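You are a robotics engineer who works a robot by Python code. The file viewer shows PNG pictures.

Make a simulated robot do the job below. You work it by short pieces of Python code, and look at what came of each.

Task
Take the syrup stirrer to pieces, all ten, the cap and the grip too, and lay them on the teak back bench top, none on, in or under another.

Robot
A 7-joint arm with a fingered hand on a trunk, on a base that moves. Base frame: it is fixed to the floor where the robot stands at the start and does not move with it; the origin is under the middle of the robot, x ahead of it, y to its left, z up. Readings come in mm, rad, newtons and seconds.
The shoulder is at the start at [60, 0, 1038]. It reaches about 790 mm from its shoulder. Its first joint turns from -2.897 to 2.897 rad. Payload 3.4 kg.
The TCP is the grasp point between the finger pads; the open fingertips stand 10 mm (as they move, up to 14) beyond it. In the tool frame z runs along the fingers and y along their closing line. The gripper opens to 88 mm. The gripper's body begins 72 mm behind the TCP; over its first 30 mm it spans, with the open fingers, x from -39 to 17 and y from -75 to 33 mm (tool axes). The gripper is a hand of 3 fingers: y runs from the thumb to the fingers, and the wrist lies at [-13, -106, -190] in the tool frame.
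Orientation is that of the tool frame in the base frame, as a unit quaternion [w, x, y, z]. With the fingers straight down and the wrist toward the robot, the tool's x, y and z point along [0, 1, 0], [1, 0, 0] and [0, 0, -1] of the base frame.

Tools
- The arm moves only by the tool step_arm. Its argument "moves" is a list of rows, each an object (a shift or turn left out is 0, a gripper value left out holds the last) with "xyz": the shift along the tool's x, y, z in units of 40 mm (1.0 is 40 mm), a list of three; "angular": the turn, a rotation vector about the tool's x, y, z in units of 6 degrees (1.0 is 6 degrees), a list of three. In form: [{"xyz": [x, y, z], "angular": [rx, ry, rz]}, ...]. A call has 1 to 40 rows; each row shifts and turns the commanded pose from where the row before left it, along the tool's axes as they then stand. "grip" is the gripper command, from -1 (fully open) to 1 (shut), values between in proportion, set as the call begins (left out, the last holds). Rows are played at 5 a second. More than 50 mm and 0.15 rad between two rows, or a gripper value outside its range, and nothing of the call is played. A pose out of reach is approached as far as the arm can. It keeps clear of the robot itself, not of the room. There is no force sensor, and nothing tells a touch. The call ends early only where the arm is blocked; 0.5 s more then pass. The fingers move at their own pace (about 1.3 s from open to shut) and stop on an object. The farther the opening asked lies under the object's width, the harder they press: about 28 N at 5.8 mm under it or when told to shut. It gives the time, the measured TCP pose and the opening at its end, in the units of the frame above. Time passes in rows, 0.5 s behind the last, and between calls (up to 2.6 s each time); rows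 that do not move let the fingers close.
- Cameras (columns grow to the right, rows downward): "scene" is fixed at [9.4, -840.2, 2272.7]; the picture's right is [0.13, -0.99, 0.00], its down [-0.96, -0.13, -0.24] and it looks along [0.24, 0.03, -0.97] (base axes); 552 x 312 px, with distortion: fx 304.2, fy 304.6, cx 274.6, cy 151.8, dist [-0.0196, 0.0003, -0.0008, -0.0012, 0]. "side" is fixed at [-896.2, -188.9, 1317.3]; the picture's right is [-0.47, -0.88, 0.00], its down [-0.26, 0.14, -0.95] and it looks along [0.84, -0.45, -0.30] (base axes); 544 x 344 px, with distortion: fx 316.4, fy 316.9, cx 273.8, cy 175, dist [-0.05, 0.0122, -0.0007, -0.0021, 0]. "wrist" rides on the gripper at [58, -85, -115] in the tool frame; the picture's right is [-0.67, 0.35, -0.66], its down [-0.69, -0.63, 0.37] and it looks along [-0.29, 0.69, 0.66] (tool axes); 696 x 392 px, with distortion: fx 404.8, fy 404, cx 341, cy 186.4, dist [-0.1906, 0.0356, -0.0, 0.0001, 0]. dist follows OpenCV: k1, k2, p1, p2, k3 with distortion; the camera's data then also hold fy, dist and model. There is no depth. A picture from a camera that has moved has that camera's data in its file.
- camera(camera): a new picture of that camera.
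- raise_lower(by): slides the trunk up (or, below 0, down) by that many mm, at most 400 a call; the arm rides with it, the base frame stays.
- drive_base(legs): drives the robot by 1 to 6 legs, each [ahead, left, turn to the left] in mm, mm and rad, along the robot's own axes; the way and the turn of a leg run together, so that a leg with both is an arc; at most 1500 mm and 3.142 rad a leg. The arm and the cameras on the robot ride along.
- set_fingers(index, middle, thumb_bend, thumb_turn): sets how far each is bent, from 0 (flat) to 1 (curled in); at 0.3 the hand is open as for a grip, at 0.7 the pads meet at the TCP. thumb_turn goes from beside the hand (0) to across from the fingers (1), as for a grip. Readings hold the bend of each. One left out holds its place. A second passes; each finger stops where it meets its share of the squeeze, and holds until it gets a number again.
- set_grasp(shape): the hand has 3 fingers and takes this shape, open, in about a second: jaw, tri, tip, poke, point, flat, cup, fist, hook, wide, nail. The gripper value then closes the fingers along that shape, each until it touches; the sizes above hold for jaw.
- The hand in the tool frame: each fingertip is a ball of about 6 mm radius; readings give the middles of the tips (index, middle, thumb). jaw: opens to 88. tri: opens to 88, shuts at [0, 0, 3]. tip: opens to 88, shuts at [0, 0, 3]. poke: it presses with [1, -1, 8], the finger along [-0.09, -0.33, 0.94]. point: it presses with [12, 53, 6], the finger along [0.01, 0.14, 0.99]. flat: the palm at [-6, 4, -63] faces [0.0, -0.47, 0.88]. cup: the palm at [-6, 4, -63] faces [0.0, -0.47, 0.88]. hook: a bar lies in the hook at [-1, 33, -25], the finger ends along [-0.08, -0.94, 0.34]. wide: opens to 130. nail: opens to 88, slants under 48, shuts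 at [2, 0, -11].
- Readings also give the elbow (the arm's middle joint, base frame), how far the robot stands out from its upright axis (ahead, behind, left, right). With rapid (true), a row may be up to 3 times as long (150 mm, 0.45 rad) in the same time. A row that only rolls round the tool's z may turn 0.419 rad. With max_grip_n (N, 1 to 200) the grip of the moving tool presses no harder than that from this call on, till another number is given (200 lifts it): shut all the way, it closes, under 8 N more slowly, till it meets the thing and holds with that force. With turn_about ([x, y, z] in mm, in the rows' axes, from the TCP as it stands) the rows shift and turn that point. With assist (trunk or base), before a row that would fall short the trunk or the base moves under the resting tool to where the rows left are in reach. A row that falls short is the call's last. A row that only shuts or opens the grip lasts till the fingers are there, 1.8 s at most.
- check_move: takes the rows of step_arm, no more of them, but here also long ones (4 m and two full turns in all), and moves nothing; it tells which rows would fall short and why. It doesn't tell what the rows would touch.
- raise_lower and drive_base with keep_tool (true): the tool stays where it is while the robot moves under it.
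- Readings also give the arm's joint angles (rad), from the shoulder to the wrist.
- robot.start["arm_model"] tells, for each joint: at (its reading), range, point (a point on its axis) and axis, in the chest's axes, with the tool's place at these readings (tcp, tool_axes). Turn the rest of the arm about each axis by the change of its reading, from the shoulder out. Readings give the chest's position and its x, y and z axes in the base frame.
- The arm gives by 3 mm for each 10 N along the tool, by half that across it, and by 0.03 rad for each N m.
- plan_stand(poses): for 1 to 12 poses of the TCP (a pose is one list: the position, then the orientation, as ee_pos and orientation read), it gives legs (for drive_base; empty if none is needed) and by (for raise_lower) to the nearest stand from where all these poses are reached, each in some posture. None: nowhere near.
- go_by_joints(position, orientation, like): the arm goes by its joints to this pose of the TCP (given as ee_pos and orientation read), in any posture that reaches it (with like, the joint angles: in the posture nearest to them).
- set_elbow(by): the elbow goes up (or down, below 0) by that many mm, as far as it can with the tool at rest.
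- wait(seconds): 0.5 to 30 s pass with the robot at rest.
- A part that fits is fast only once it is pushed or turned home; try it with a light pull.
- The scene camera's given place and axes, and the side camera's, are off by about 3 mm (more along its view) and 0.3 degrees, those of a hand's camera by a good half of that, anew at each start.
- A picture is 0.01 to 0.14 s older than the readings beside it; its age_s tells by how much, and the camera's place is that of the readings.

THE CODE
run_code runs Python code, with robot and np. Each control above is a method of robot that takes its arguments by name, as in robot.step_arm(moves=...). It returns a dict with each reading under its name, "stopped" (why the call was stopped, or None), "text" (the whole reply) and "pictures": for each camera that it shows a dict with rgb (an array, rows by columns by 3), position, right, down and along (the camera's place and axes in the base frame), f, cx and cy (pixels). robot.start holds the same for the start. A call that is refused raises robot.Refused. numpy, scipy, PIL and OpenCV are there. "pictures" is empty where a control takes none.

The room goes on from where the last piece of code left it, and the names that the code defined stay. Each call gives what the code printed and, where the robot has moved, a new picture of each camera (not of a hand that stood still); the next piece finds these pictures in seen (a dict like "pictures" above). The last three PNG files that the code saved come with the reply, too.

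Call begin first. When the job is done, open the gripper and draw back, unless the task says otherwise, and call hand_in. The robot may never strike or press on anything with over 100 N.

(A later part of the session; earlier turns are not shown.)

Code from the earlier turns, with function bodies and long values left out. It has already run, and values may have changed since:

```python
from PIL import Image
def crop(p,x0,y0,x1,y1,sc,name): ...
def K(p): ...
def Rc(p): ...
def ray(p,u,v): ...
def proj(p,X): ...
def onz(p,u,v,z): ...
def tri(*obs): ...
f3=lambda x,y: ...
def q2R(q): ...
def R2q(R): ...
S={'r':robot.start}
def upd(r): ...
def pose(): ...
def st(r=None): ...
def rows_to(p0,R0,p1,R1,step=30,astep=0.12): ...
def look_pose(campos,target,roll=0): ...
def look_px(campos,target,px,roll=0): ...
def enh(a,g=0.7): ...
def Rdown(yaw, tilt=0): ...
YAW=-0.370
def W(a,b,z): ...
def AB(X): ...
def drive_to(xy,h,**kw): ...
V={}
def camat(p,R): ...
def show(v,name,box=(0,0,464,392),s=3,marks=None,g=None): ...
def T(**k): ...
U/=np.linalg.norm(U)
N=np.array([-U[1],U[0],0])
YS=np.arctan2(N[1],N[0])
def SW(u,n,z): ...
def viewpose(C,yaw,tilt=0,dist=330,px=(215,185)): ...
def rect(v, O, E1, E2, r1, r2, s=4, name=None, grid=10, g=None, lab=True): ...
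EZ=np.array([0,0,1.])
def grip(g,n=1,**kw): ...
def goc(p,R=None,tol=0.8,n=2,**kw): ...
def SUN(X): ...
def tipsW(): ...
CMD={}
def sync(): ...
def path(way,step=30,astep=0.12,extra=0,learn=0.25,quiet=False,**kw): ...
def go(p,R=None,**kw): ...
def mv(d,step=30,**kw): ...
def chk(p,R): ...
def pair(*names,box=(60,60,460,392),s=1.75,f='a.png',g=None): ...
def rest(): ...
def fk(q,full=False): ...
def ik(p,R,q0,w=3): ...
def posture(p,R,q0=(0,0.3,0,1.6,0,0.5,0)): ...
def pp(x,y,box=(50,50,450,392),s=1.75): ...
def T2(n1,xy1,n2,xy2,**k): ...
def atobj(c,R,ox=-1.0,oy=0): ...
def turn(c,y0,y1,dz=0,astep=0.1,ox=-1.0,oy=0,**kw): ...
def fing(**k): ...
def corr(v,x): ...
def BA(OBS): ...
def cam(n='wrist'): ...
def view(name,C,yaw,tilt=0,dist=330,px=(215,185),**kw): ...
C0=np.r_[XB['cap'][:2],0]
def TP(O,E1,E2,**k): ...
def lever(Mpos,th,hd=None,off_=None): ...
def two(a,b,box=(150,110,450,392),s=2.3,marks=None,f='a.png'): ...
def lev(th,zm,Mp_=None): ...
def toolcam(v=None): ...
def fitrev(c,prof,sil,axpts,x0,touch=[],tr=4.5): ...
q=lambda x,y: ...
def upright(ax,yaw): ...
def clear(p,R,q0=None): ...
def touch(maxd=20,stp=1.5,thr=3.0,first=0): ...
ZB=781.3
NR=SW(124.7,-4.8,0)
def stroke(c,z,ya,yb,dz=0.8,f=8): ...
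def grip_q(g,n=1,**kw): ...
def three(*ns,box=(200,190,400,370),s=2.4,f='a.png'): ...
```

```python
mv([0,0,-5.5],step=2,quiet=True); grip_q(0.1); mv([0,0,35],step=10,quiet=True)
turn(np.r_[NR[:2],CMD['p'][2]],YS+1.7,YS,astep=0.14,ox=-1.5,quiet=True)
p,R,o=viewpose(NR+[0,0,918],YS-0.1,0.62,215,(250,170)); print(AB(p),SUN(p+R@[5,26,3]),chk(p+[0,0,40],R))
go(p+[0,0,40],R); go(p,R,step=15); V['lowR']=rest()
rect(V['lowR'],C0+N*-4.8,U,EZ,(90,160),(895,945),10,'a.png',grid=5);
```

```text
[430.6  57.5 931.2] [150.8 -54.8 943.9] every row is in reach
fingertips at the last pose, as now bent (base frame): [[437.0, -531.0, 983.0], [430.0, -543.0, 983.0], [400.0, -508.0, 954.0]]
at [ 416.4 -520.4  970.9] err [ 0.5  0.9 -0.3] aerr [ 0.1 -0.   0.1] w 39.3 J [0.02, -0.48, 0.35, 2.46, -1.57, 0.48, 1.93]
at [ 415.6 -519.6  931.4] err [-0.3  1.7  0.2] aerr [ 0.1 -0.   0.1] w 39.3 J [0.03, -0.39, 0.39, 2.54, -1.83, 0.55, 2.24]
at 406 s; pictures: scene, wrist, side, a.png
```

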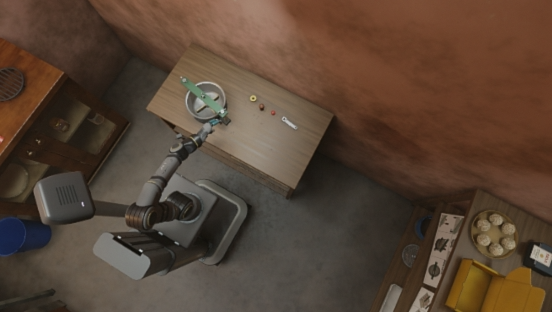

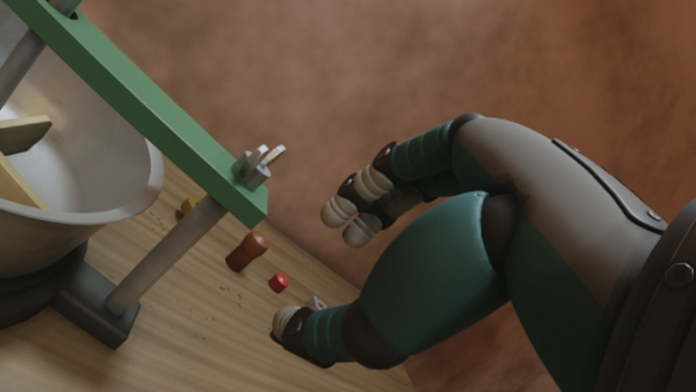

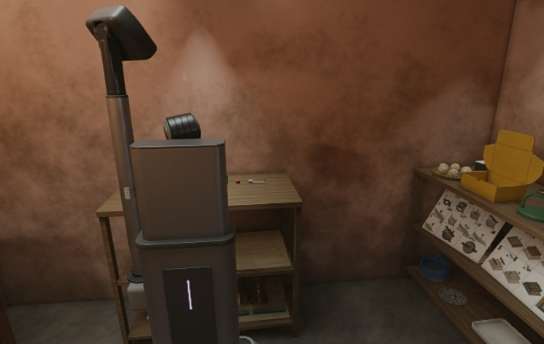

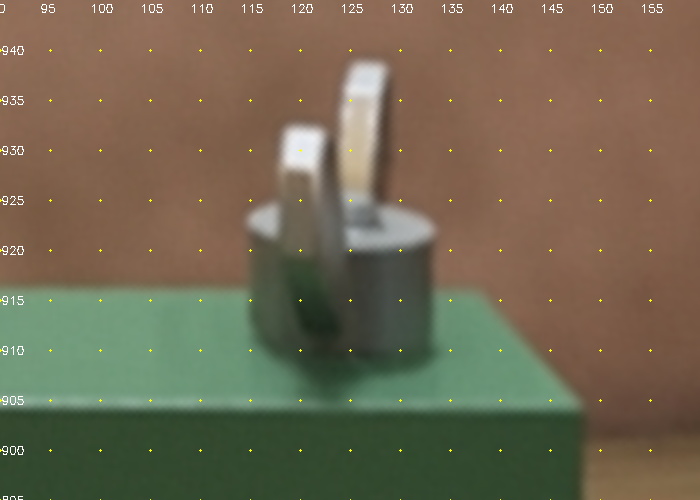

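```python
go(p+[0,0,45],R,step=15); R=Rdown(YS); go(atobj(NR+[0,0,965],R),R,astep=0.08); go(atobj(NR+[0,0,946],R),R)
def stroke(c,z,ya,yb,dz=0.8,f=8,first=False):
    if not first:
        grip_q(0.1,1); mv([0,0,22],step=10,quiet=True)
    y=np.arctan2(CMD['R'][1,1],CMD['R'][0,1])
    turn(np.r_[c[:2],CMD['p'][2]],y,ya,astep=0.14,ox=-1.5,quiet=True)
    V['s0']=rest()
    R=Rdown(ya); go(atobj(np.r_[c[:2],z],R,-1.5),R,step=6,quiet=True)
    grip_q(1,4,max_grip_n=f); V['a']=cam(); w0=S['r']['gripper_width']
    r=turn(np.r_[c[:2],z],ya,yb,dz=dz,astep=0.08,learn=0,ox=-1.5,quiet=True); V['b']=cam(); e0=pose()[0]-CMD['p']
    mv([0,0,4],step=1.4,quiet=True,extra=1); e1=pose()[0]-CMD['p']; V['c']=cam()
    print('z',z,'w',w0,S['r']['gripper_width'],'e0',e0,'e1',e1,S['r']['fingertips'],np.round(S['r']['joint angles'],1).tolist())
    free=e1[2]>-2.0
    if not free: mv([0,0,-4],step=2,quiet=True)
    return free or bool(r['stopped']) or S['r']['gripper_width']<5
def sheet(L,box=(230,185,390,345),s=2.0,f='a.png'):
    Image.fromarray(np.vstack([np.hstack([show(v,None,box,s,g=0.8) for v in row]) for row in L])).save(f)
L=[]; z=924.3
for i in range(3):
    fr=stroke(NR,z,YS+1.7-np.pi-0.1,YS+1.7,first=(i==0)); L.append([V[k] for k in('s0','a','b','c')]); z+=0.6
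    if fr: print('check');break
sheet(L)
```

```text
at [ 415.6 -518.8  976.5] err [-0.3  2.5  0.3] aerr [ 0.1 -0.   0.1] w 39.3 J [0.02, -0.48, 0.34, 2.45, -1.53, 0.48, 1.88]
at [ 495.  -535.   963.2] err [ 1.2 -0.1 -1.8] aerr [0.  0.  0.2] w 39.3 J [-0.21, 0.08, -0.04, 1.67, -0.29, 0.8, 0.49]
at [ 494.3 -535.9  945. ] err [ 0.5 -1.  -1. ] aerr [0.  0.  0.2] w 39.3 J [-0.22, 0.09, -0.04, 1.72, -0.3, 0.74, 0.51]
z 924.3 w 7.4 7.7 e0 [ 1.6  1.  -0.9] e1 [ 1.   0.7 -3.1] [[5.2, 10.0, 3.6], [-8.9, 9.8, 4.0], [1.2, -12.9, 2.1]] [0.2, 0.5, 0.2, 1.2, 0.6, 1.5, -1.7]
z 924.9 w 9.8 10.2 e0 [ 1.   0.4 -1.2] e1 [ 0.3  0.8 -3.9] [[5.2, 11.0, 2.8], [-10.1, 9.8, 2.9], [0.2, -11.9, 1.8]] [0.2, 0.5, 0.2, 1.2, 0.5, 1.5, -1.6]
z 925.5 w 11.0 8.4 e0 [ 1.1 -0.4 -0.6] e1 [ 1.7  0.8 -3.9] [[4.9, 10.5, 3.9], [-9.8, 9.4, 2.1], [-0.7, -11.7, 1.9]] [0.3, 0.5, 0.2, 1.2, 0.5, 1.5, -1.6]
at 472 s; pictures: scene, wrist, side, a.png
```

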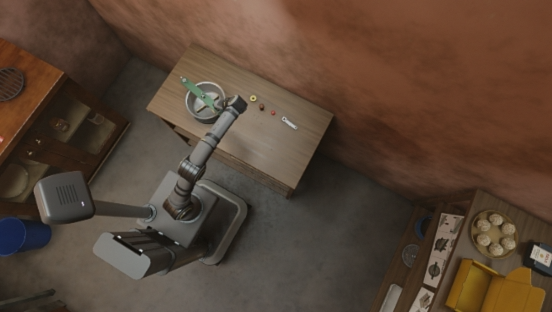

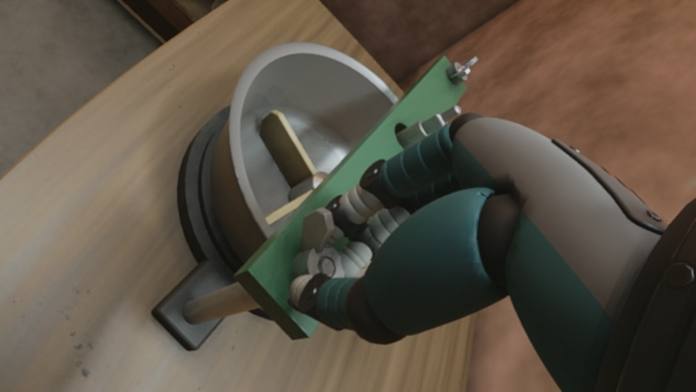

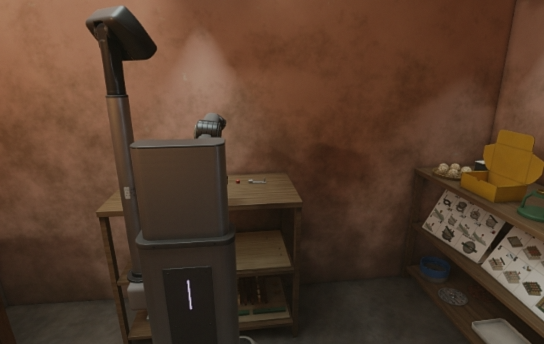

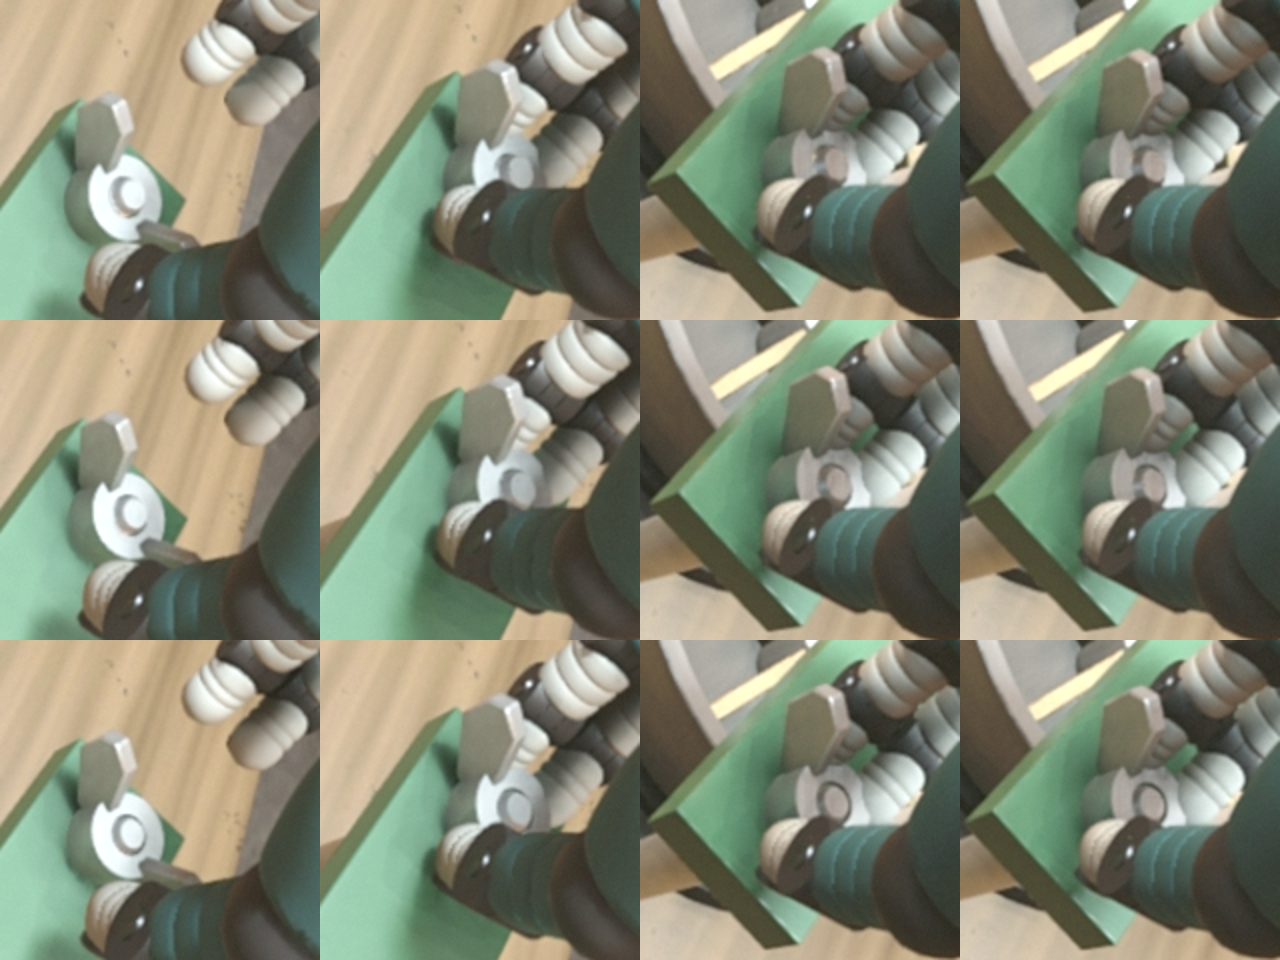

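```python
def run(c,n,ya,yb):
    global z
    L=[]
    for i in range(n):
        fr=stroke(c,z,ya,yb); L.append([V[k] for k in('s0','c')]); z+=0.6
        if fr: print('check');break
    sheet([[r[0] for r in L],[r[1] for r in L]],box=(245,200,375,330),s=2)
run(NR,5,YS+1.7-np.pi-0.1,YS+1.7)
```

```text
z 926.1 w 9.6 6.7 e0 [ 1.4  0.6 -0.2] e1 [ 0.1 -0.4 -2.7] [[5.5, 11.4, 3.8], [-10.8, 10.2, 3.8], [-0.4, -11.7, 0.4]] [0.3, 0.6, 0.3, 1.2, 0.5, 1.4, -1.6]
z 926.7 w 11.3 9.8 e0 [ 2.1  0.2 -1.6] e1 [ 2.4 -0.7 -4.5] [[6.4, 11.0, 3.2], [-8.4, 10.0, 4.3], [0.2, -12.0, 1.5]] [0.3, 0.6, 0.3, 1.2, 0.5, 1.5, -1.6]
z 927.3000000000001 w 10.1 9.8 e0 [ 0.4  0.9 -1.6] e1 [ 0.7 -1.  -3.8] [[4.8, 11.4, 2.6], [-8.6, 10.0, 3.5], [1.4, -11.6, 3.4]] [0.4, 0.6, 0.4, 1.2, 0.4, 1.4, -1.6]
z 927.9000000000001 w 8.8 8.7 e0 [ 0.9  2.3 -2.3] e1 [ 0.1  1.5 -3.1] [[4.7, 8.8, 2.3], [-9.5, 8.4, 3.6], [-0.3, -13.2, 1.8]] [0.4, 0.6, 0.5, 1.2, 0.4, 1.4, -1.6]
z 928.5000000000001 w 9.6 9.5 e0 [ 0.2  0.3 -2.2] e1 [ 0.3  1.1 -2.1] [[4.5, 9.7, 3.2], [-9.2, 9.8, 3.3], [0.9, -10.9, 3.1]] [0.4, 0.6, 0.5, 1.2, 0.4, 1.4, -1.6]
at 584 s; pictures: scene, wrist, side, a.png
```

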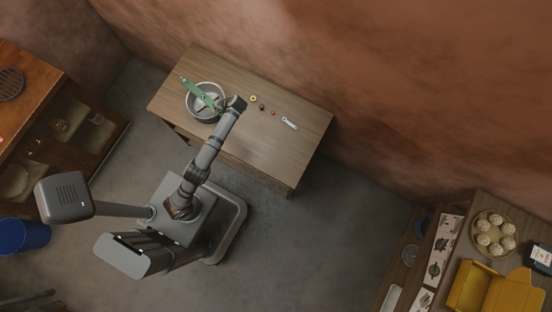

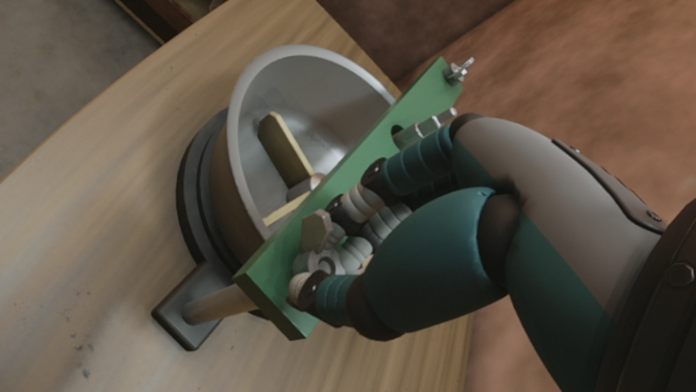

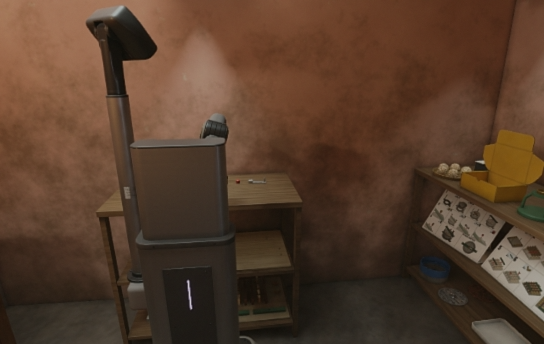

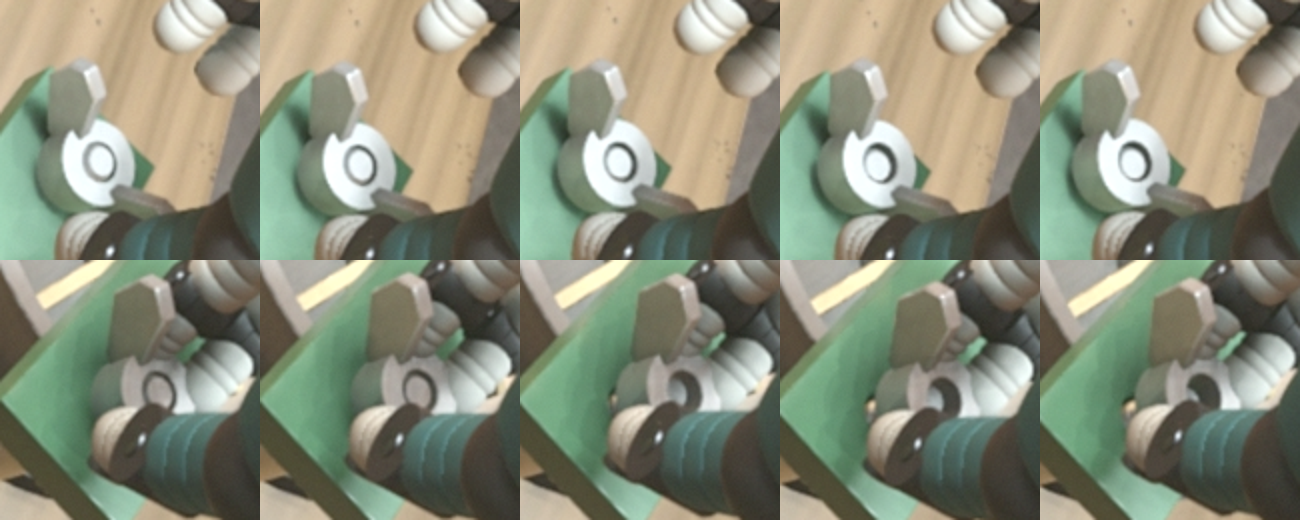

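```python
mv([0,0,8],step=1.5); V['a']=rest(); print(pose()[0]-CMD['p'])
if (pose()[0]-CMD['p'])[2]>-3.5:
    mv([0,0,8],step=1.5); V['b']=rest(); mv([0,0,25],step=6); V['c']=rest(); three('a','b','c')
```

```text
at [ 493.4 -534.5  934.4] err [ 1.5  0.6 -2.9] aerr [-0.  -0.1 -0.1] w 9.5 J [0.43, 0.58, 0.53, 1.15, 0.37, 1.44, -1.54]
[ 1.4  0.6 -3. ]
at [ 492.9 -535.2  943.1] err [ 1.  -0.1 -2.2] aerr [-0.  -0.1 -0.1] w 11.8 J [0.43, 0.58, 0.53, 1.12, 0.37, 1.46, -1.53]
at [ 491.8 -534.3  967.3] err [-0.1  0.8 -3. ] aerr [-0.  -0.1 -0.1] w 11.9 J [0.41, 0.59, 0.53, 1.03, 0.36, 1.53, -1.48]
at 590 s; pictures: scene, wrist, side, a.png
```

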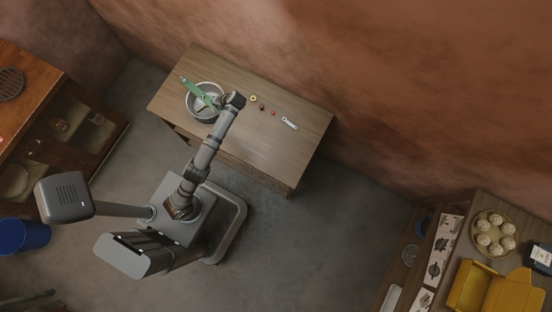

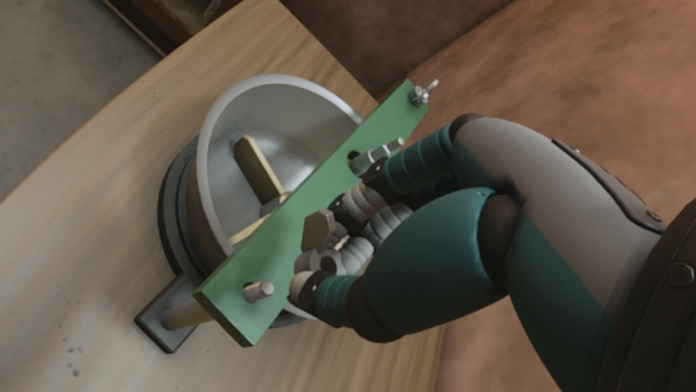

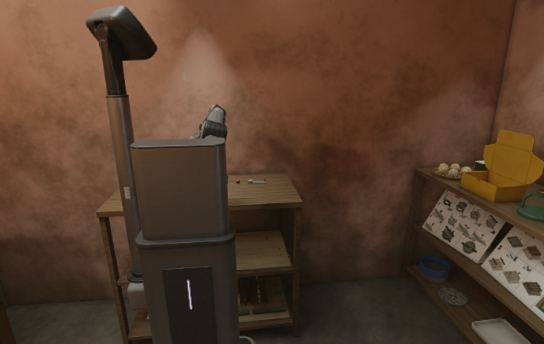

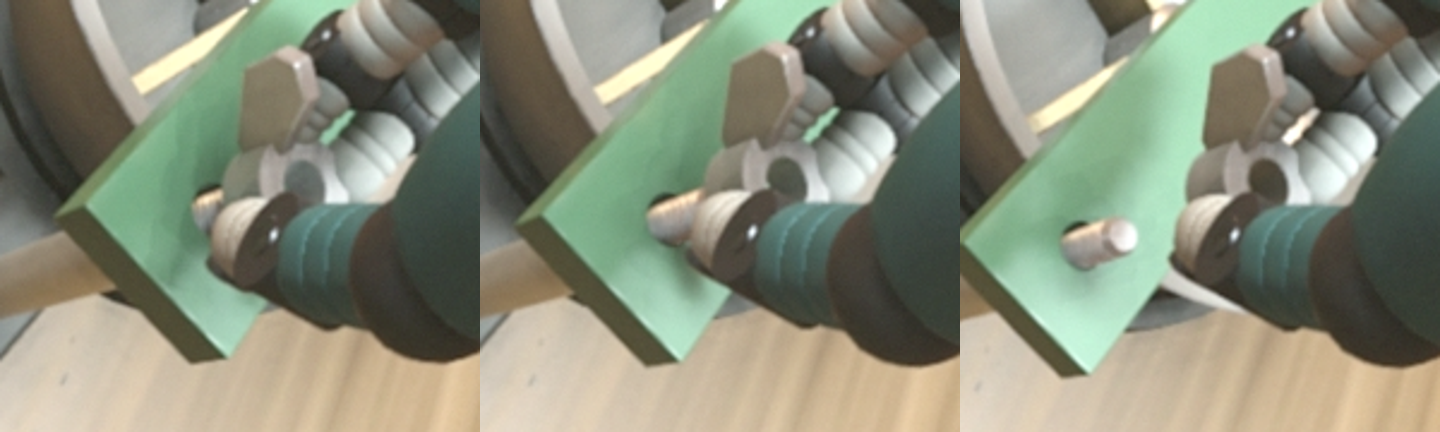

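```python
CMD['p']=CMD['p']+[0.3,0.3,-2]
grip_q(1,1,max_grip_n=12)
R=Rdown(YAW+0.65); p=W(72,150,ZB+11.5); clear(p,R,[-0.7,0.8,0,1.2,0,0.7,0])
path([(W(420,70,1010),Rdown(YS+0.9)),(W(200,50,1010),R),(W(72,130,960),R),(p+[0,0,60],R)],step=25,astep=0.1); go(p+[0,0,8],R,step=12); V['a']=rest(); print(S['r']['fingertips'])
```

```text
cam [ 77.3  47.2 907.8] joints [[332.0, -163.0, 1067.0], [267.0, -81.0, 1062.0], [146.0, 73.0, 983.0], [121.0, 107.0, 927.0]] e 0.0
at [ 633.1 -220.9  853.7] err [ 1.3 -0.5  0.9] aerr [-0.2  0.1  0.2] w 10.5 J [-0.36, 0.87, 0.64, 1.0, -0.68, 0.78, 0.32]
at [ 633.5 -219.7  800.4] err [ 1.7  0.7 -0.4] aerr [ 0.2  0.1 -0.2] w 9.5 J [-0.36, 0.91, 0.58, 1.09, -0.7, 0.65, 0.39]
[[4.1, 9.0, 3.3], [-9.2, 10.0, 3.0], [-1.2, -12.2, 3.1]]
at 600 s; pictures: scene, wrist, side
```

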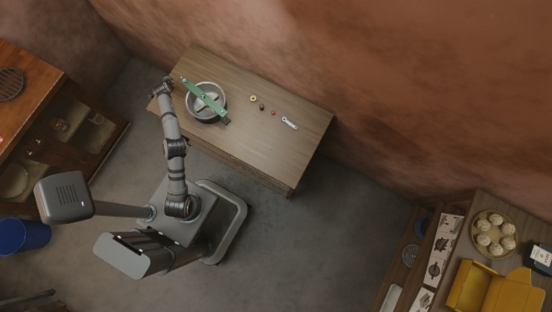

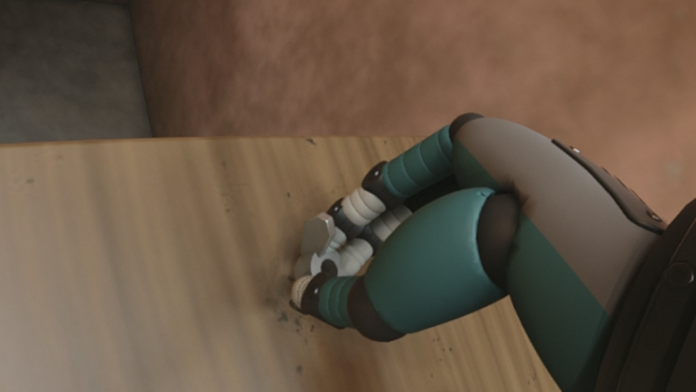

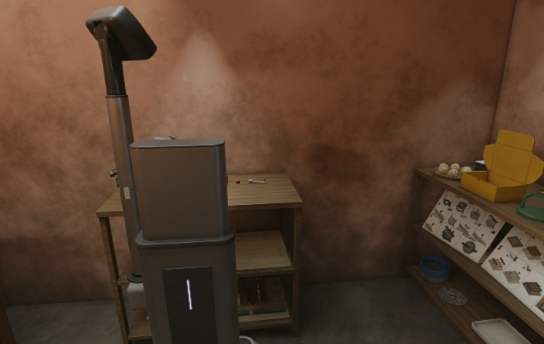

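```python
ok=touch(10,1.5,thr=2.2,first=5); print(ok,tipsW())
zt=pose()[0][2]; CMD_z=CMD['p'][2]
mv([0,0,max(791.8,zt)-CMD_z]); V['a']=rest(); grip(0.45,2); grip(0.2,1); mv([0,0,45],step=8); V['b']=rest(); three('a','b',box=(180,150,420,392),s=2.2)
```

```text
[(795.0, 0.8), (794.4, 1.7), (793.2, 2.0), (790.2, 0.5), (789.3, 1.1), (789.0, 2.3)]
True [[ 641.2 -213.3  786.2]
 [ 645.8 -226.8  786. ]
 [ 622.1 -223.8  786.7]]
at [ 632.5 -220.5  791.3] err [ 0.3 -0.3 -0.5] aerr [ 0.2  0.1 -0.1] w 11.0 J [-0.34, 0.93, 0.61, 1.1, -0.76, 0.64, 0.42]
grip 0.45 w 24.5 tips [[4.7, 17.7, 3.2], [-9.0, 17.9, 3.5], [0.0, -19.4, 1.8]] bend [0.59, 0.6, 0.6, 1.0] pos [632.5, -220.4, 791.5] None
grip 0.2 w 34.7 tips [[5.1, 23.1, 2.7], [-8.4, 23.7, 2.7], [0.2, -24.0, 1.4]] bend [0.55, 0.54, 0.55, 1.0] pos [632.5, -220.4, 791.4] None
at [ 632.9 -220.7  838.1] err [ 0.7 -0.5  1.3] aerr [ 0.2  0.1 -0.1] w 35.1 J [-0.34, 0.88, 0.65, 1.04, -0.71, 0.74, 0.36]
at 611 s; pictures: scene, wrist, side, a.png
```

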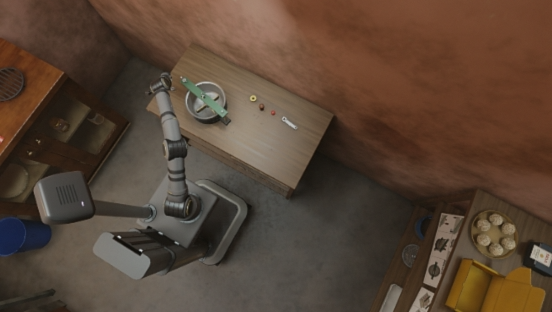

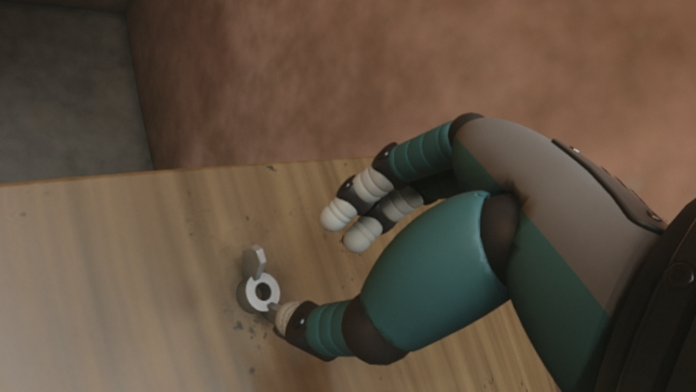

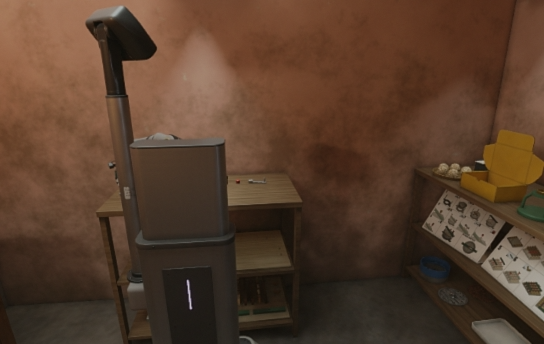

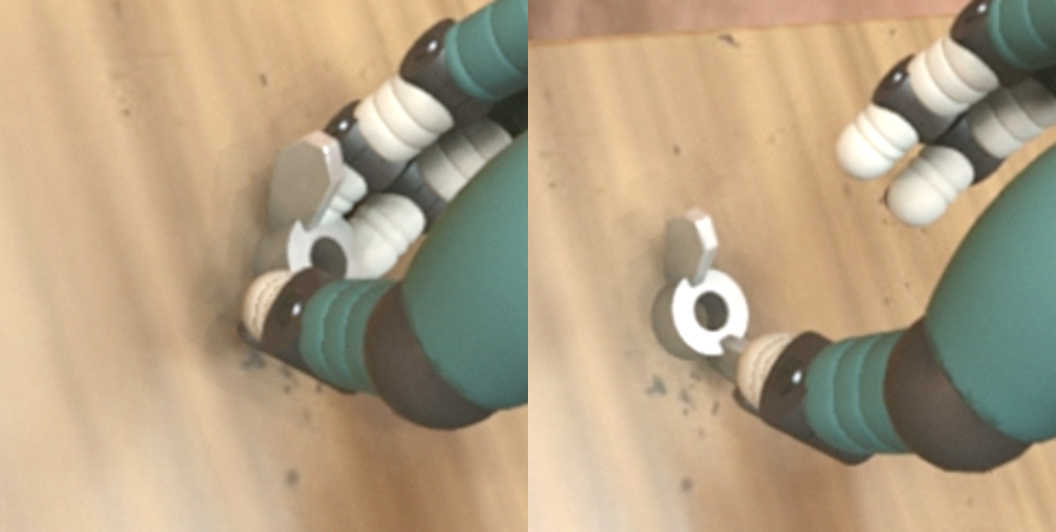

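```python
path([(W(72,130,1000),None),(W(200,50,1090),Rdown(YAW+0.4)),(W(440,60,1090),Rdown(YAW))],step=30)
drive_to(W(215,-360,0),-0.377); sync()
posture(W(190,80,1090),Rdown(YAW),(0,0,0,1.7,0,0.9,0))
NL=SW(-126,0,0)
view('t1',NL+[0,0,922],YS+0.7,-0.1,180,(235,225)); view('t2',NL+[0,0,922],YS-0.6,-0.1,180,(235,225))
Image.fromarray(np.hstack([rect(V[n],C0+[0,0,920],U,N,(-165,-90),(-30,30),8) for n in('t1','t2')])).save('a.png')
```

```text
at [ 414.9 -531.3 1090.2] err [ 0.1 -0.4  0.2] aerr [ 0.2 -0.  -0.1] w 35.4 J [0.41, -0.18, 0.39, 1.52, 0.08, 1.14, -0.01]
t 617.6 pos [535.5, -304.9, 1089.8] q [0.0, 0.827, 0.563, 0.0] w 35.4 J [0.405, -0.182, 0.387, 1.524, 0.079, 1.141, -0.01] base [102.4, -168.0, -0.383] trunk [-392.0, 198.0] stopped None
[-0.01, -0.22, 0.03, 1.57, -0.02, 1.14, 0.04] 0.01688203845337684
t 619.1 pos [522.7, -304.7, 1089.2] q [0.001, 0.825, 0.566, 0.0] w 35.4 J [-0.002, -0.211, 0.035, 1.567, -0.01, 1.138, 0.03] base [102.3, -168.2, -0.383] trunk [-392.0, 198.0] stopped None
at [ 629.4 -354.4  960. ] err [ 0.1 -0.3  1.6] aerr [ 0.2 -0.1 -0. ] w 35.4 J [0.06, 0.33, -0.03, 1.33, 0.36, 1.04, -0.72]
at [ 600.8 -332.2  958.8] err [-1.9  0.1  0.4] aerr [-0.1  0.2 -0.1] w 35.4 J [-0.4, 0.23, -0.23, 1.48, -0.43, 1.15, 1.09]
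at 624 s; pictures: scene, wrist, side, a.png
```

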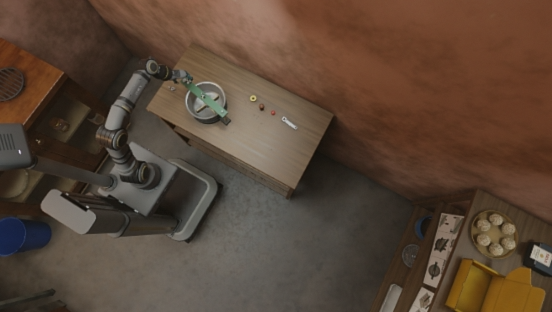

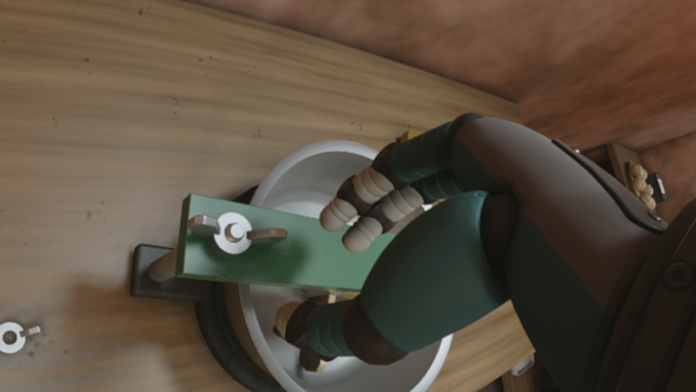

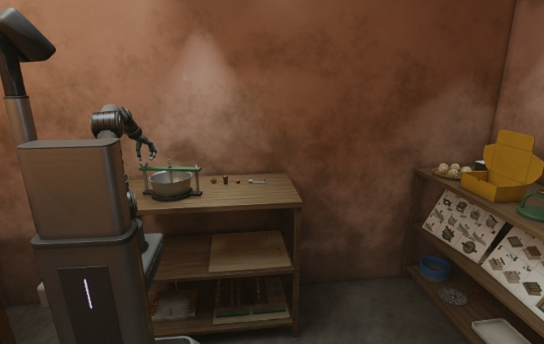

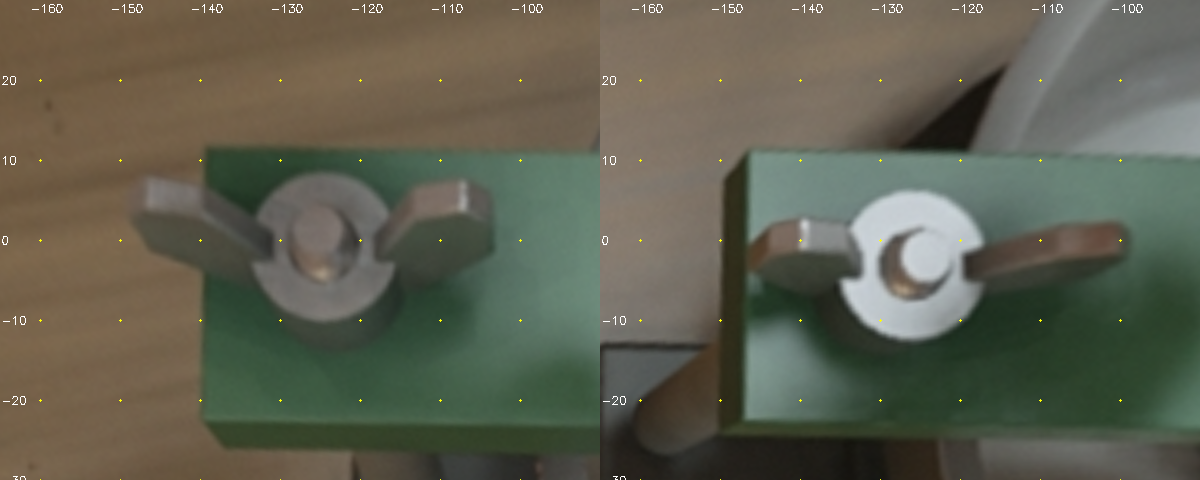

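```python
NL=SW(-125.2,-2.1,0); R=Rdown(YS); grip(0.1)
go(atobj(NL+[0,0,950],R,-1.5),R); go(atobj(NL+[0,0,923.3],R,-1.5),R,step=6)
grip(1,4,max_grip_n=12); V['a']=rest()
turn(NL+[0,0,923.3],YS,YS+0.8,astep=0.05,learn=0,ox=-1.5); V['b']=rest(); print(S['r']['fingertips']); three('a','b',box=(180,170,420,392),s=2.3)
```

```text
grip 0.1 w 39.0 tips [[4.9, 26.2, 2.8], [-9.1, 24.5, 2.7], [0.0, -25.6, 2.2]] bend [0.52, 0.53, 0.54, 1.0] pos [600.9, -332.5, 958.6] None
at [ 630.1 -325.9  950. ] err [ 1.2 -1.8  0. ] aerr [-0.4  0.   0. ] w 39.2 J [-0.29, 0.15, -0.16, 1.63, -0.25, 0.75, 0.45]
at [ 628.2 -324.3  923.2] err [-0.7 -0.2 -0.1] aerr [ 0.2 -0.  -0.2] w 39.2 J [-0.29, 0.17, -0.16, 1.7, -0.26, 0.68, 0.47]
grip 1 w 10.7 tips [[4.7, 11.3, 3.5], [-10.0, 9.0, 2.6], [-1.6, -13.0, 1.9]] bend [0.65, 0.68, 0.64, 1.0] pos [628.1, -324.3, 922.8] None
at [ 627.9 -324.4  922.9] err [ 0.2 -0.5 -0.4] aerr [-0.2 -0.1 -0.3] w 10.1 J [0.09, 0.25, 0.04, 1.59, 0.51, 0.84, -0.93]
[[4.8, 11.7, 2.7], [-10.0, 9.0, 2.6], [-1.0, -12.4, 2.2]]
at 636 s; pictures: scene, wrist, side, a.png
```

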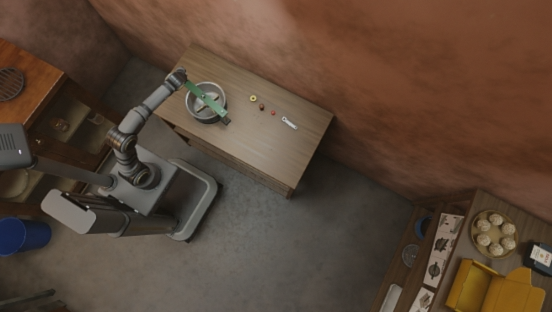

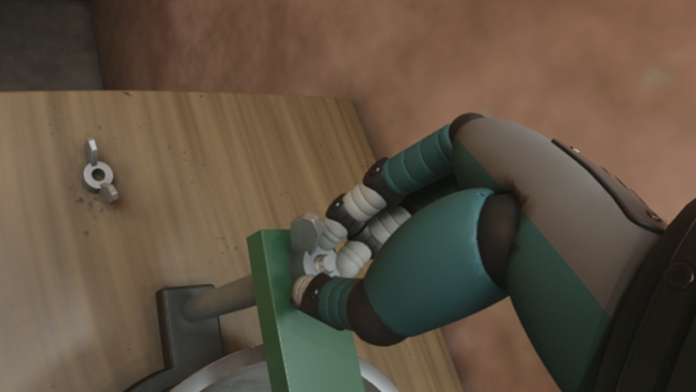

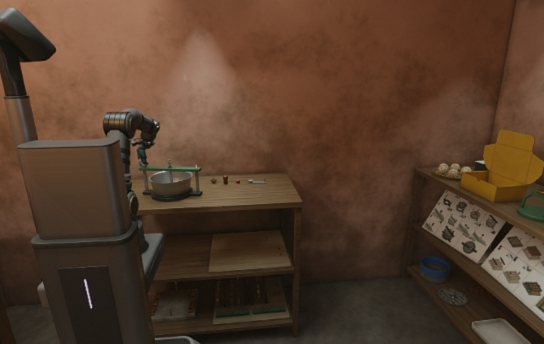

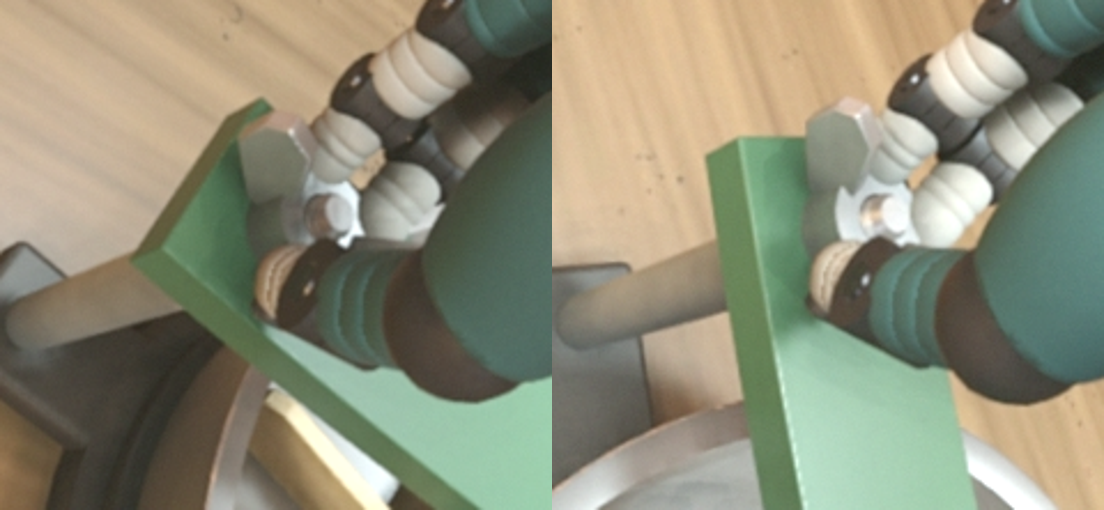

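```python
for dy in(-1.55,1.7): print(chk(atobj(NL+[0,0,928],Rdown(YS+dy)),Rdown(YS+dy)).split('\n')[0])
turn(NL+[0,0,923.3],YS+0.8,YS+1.7,dz=0.4,astep=0.07,learn=0,ox=-1.5)
z=923.8
run(NL,4,YS+1.7-np.pi-0.1,YS+1.7)
```

```text
every row is in reach
every row is in reach
at [ 627.9 -324.3  922.9] err [ 1.2  0.4 -0.8] aerr [ 0.  -0.4  0.1] w 9.7 J [0.23, 0.64, 0.18, 1.03, 0.54, 1.5, -1.64]
z 923.8 w 6.7 5.9 e0 [ 2.2  0.9 -1.3] e1 [ 1.9  0.7 -3.5] [[4.8, 8.1, 3.7], [-10.6, 9.2, 2.8], [0.5, -12.4, 3.1]] [0.2, 0.6, 0.2, 1.0, 0.5, 1.5, -1.6]
z 924.4 w 11.2 11.1 e0 [ 0.9  0.9 -0.9] e1 [ 0.9  0.6 -3.5] [[5.4, 11.8, 2.3], [-9.1, 10.1, 3.1], [0.2, -12.2, 2.5]] [0.3, 0.7, 0.3, 1.0, 0.5, 1.5, -1.6]
z 925.0 w 10.7 8.9 e0 [ 2.   1.8 -1.1] e1 [ 1.1  1.  -2.8] [[5.6, 10.2, 3.6], [-9.2, 9.4, 4.0], [-1.2, -12.5, 1.6]] [0.3, 0.7, 0.3, 1.0, 0.5, 1.5, -1.6]
z 925.6 w 10.8 9.7 e0 [ 1.8 -0.1 -1.8] e1 [ 1.9  0.9 -5. ] [[6.3, 10.6, 3.6], [-8.5, 9.5, 4.3], [0.2, -12.5, 2.8]] [0.3, 0.7, 0.4, 1.0, 0.4, 1.5, -1.6]
at 730 s; pictures: scene, wrist, side, a.png
```

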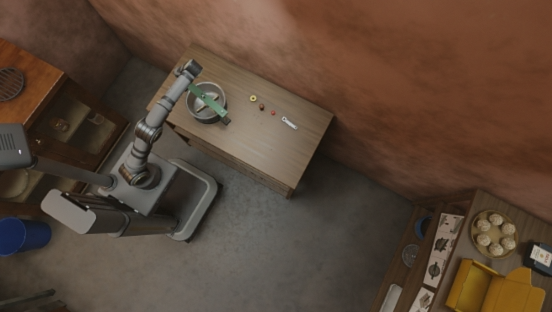

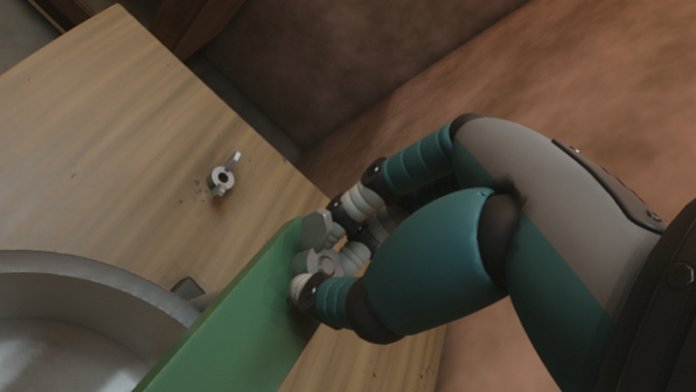

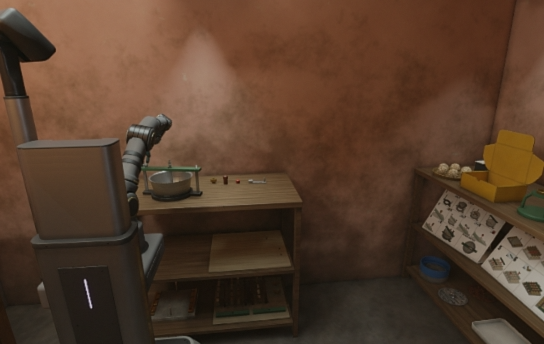

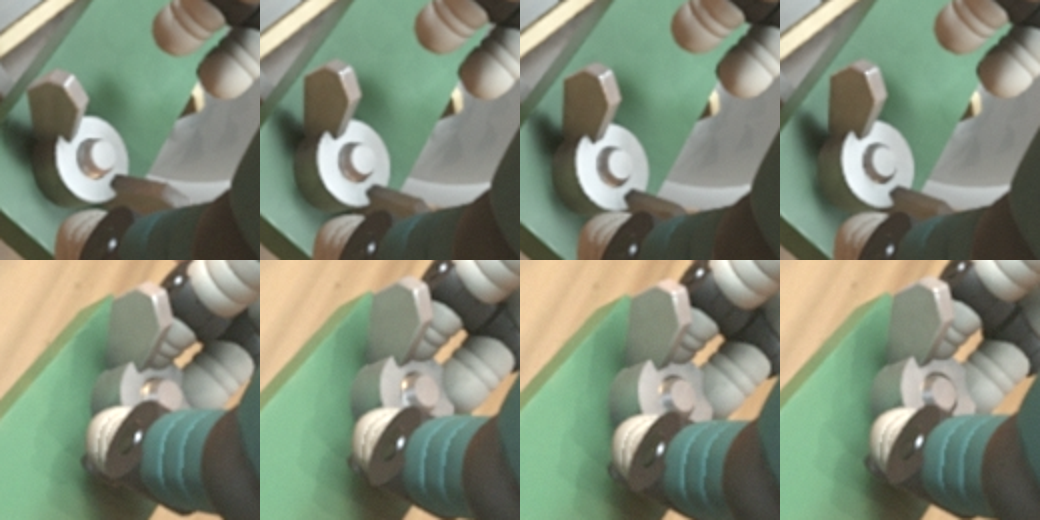

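```python
run(NL,4,YS+1.7-np.pi-0.1,YS+1.7)
```

```text
z 926.2 w 9.2 7.9 e0 [ 0.7  0.  -1.7] e1 [ 1.2  0.2 -4.8] [[5.7, 10.3, 3.7], [-10.4, 10.0, 4.1], [0.2, -12.3, 2.6]] [0.3, 0.7, 0.4, 1.0, 0.4, 1.5, -1.6]
z 926.8000000000001 w 8.7 6.9 e0 [ 2.1 -0.1 -1.4] e1 [ 0.9 -0.6 -3.9] [[6.0, 10.7, 4.1], [-8.5, 9.4, 4.3], [0.5, -11.0, 2.7]] [0.4, 0.7, 0.5, 1.0, 0.4, 1.5, -1.6]
z 927.4000000000001 w 11.7 9.6 e0 [ 1.6  0.4 -0.6] e1 [ 1.7 -0.2 -4.1] [[4.3, 11.4, 3.5], [-9.5, 10.3, 2.9], [0.1, -11.5, 2.3]] [0.4, 0.7, 0.5, 1.0, 0.3, 1.5, -1.5]
z 928.0000000000001 w 9.1 11.0 e0 [-0.1  1.  -1.3] e1 [ 1.6  0.4 -2.7] [[5.7, 8.7, 3.0], [-10.0, 9.5, 2.9], [0.7, -13.3, 1.5]] [0.4, 0.7, 0.6, 1.0, 0.3, 1.5, -1.5]
at 821 s; pictures: scene, wrist, side, a.png
```

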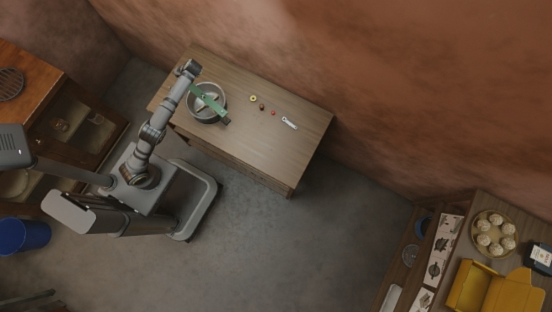

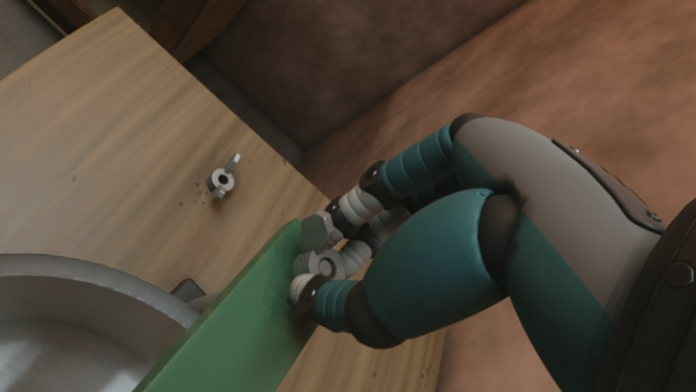

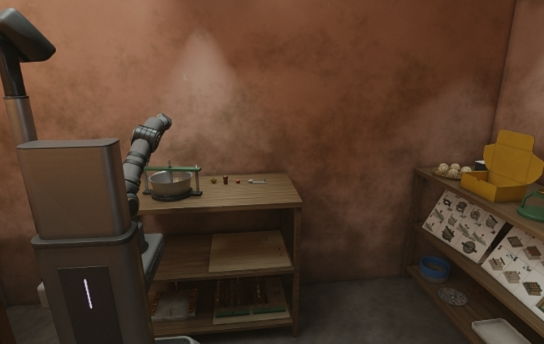

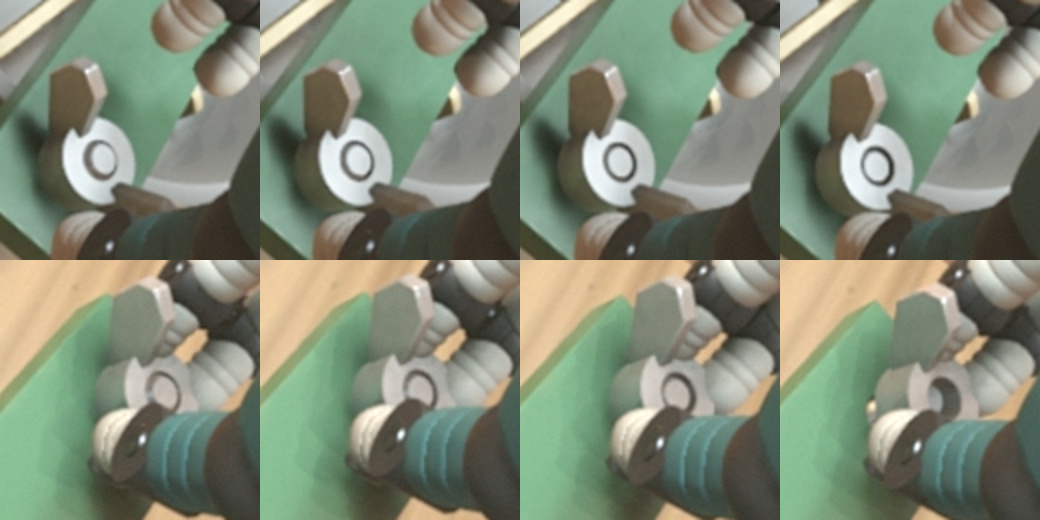

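```python
mv([0,0,8],step=1.5); V['a']=rest(); print(pose()[0]-CMD['p'])
if (pose()[0]-CMD['p'])[2]>-3.8:
    mv([0,0,8],step=1.5); V['b']=rest(); mv([0,0,25],step=6); V['c']=rest(); three('a','b','c'); print(S['r']['fingertips'])
```

```text
at [ 627.4 -324.   932.2] err [ 0.7  0.7 -4.6] aerr [ 0.   0.1 -0.2] w 9.6 J [0.42, 0.7, 0.56, 0.98, 0.29, 1.5, -1.5]
[ 0.8  0.7 -4.5]
at 823 s; pictures: scene, wrist, side
```

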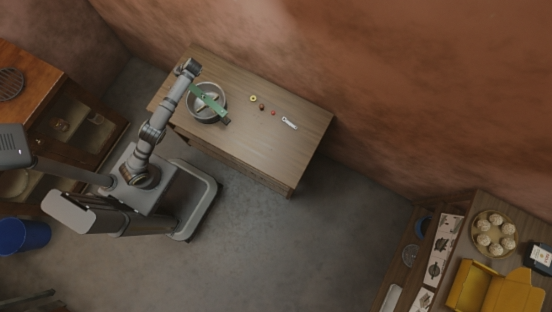

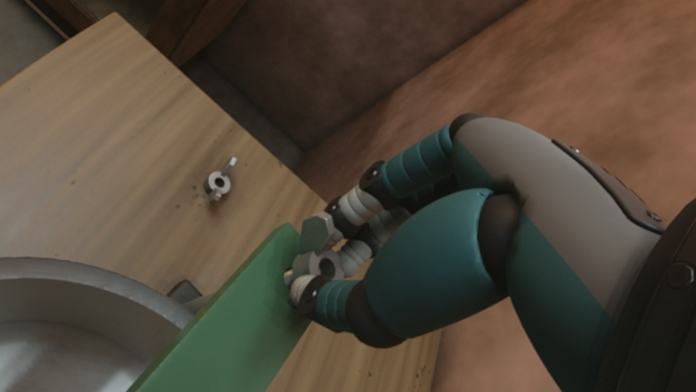

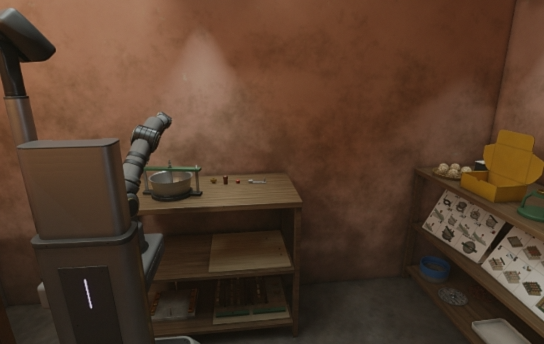

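```python
c=np.r_[NL[:2],CMD['p'][2]]
turn(c,YS+1.7,YS+1.8,dz=2,astep=0.03,learn=0,ox=-1.5); V['b']=rest(); print(pose()[0]-CMD['p'],S['r']['fingertips']); three('a','b',box=(250,195,370,315),s=4)
```

```text
at [ 627.  -325.4  937.3] err [ 0.3 -0.6 -1.5] aerr [ 0.   0.  -0.1] w 9.7 J [0.39, 0.76, 0.57, 0.87, 0.26, 1.6, -1.56]
[ 0.5 -0.2 -1.2] [[4.8, 8.7, 4.0], [-10.1, 9.1, 2.7], [0.0, -13.9, 2.2]]
at 825 s; pictures: scene, wrist, side, a.png
```

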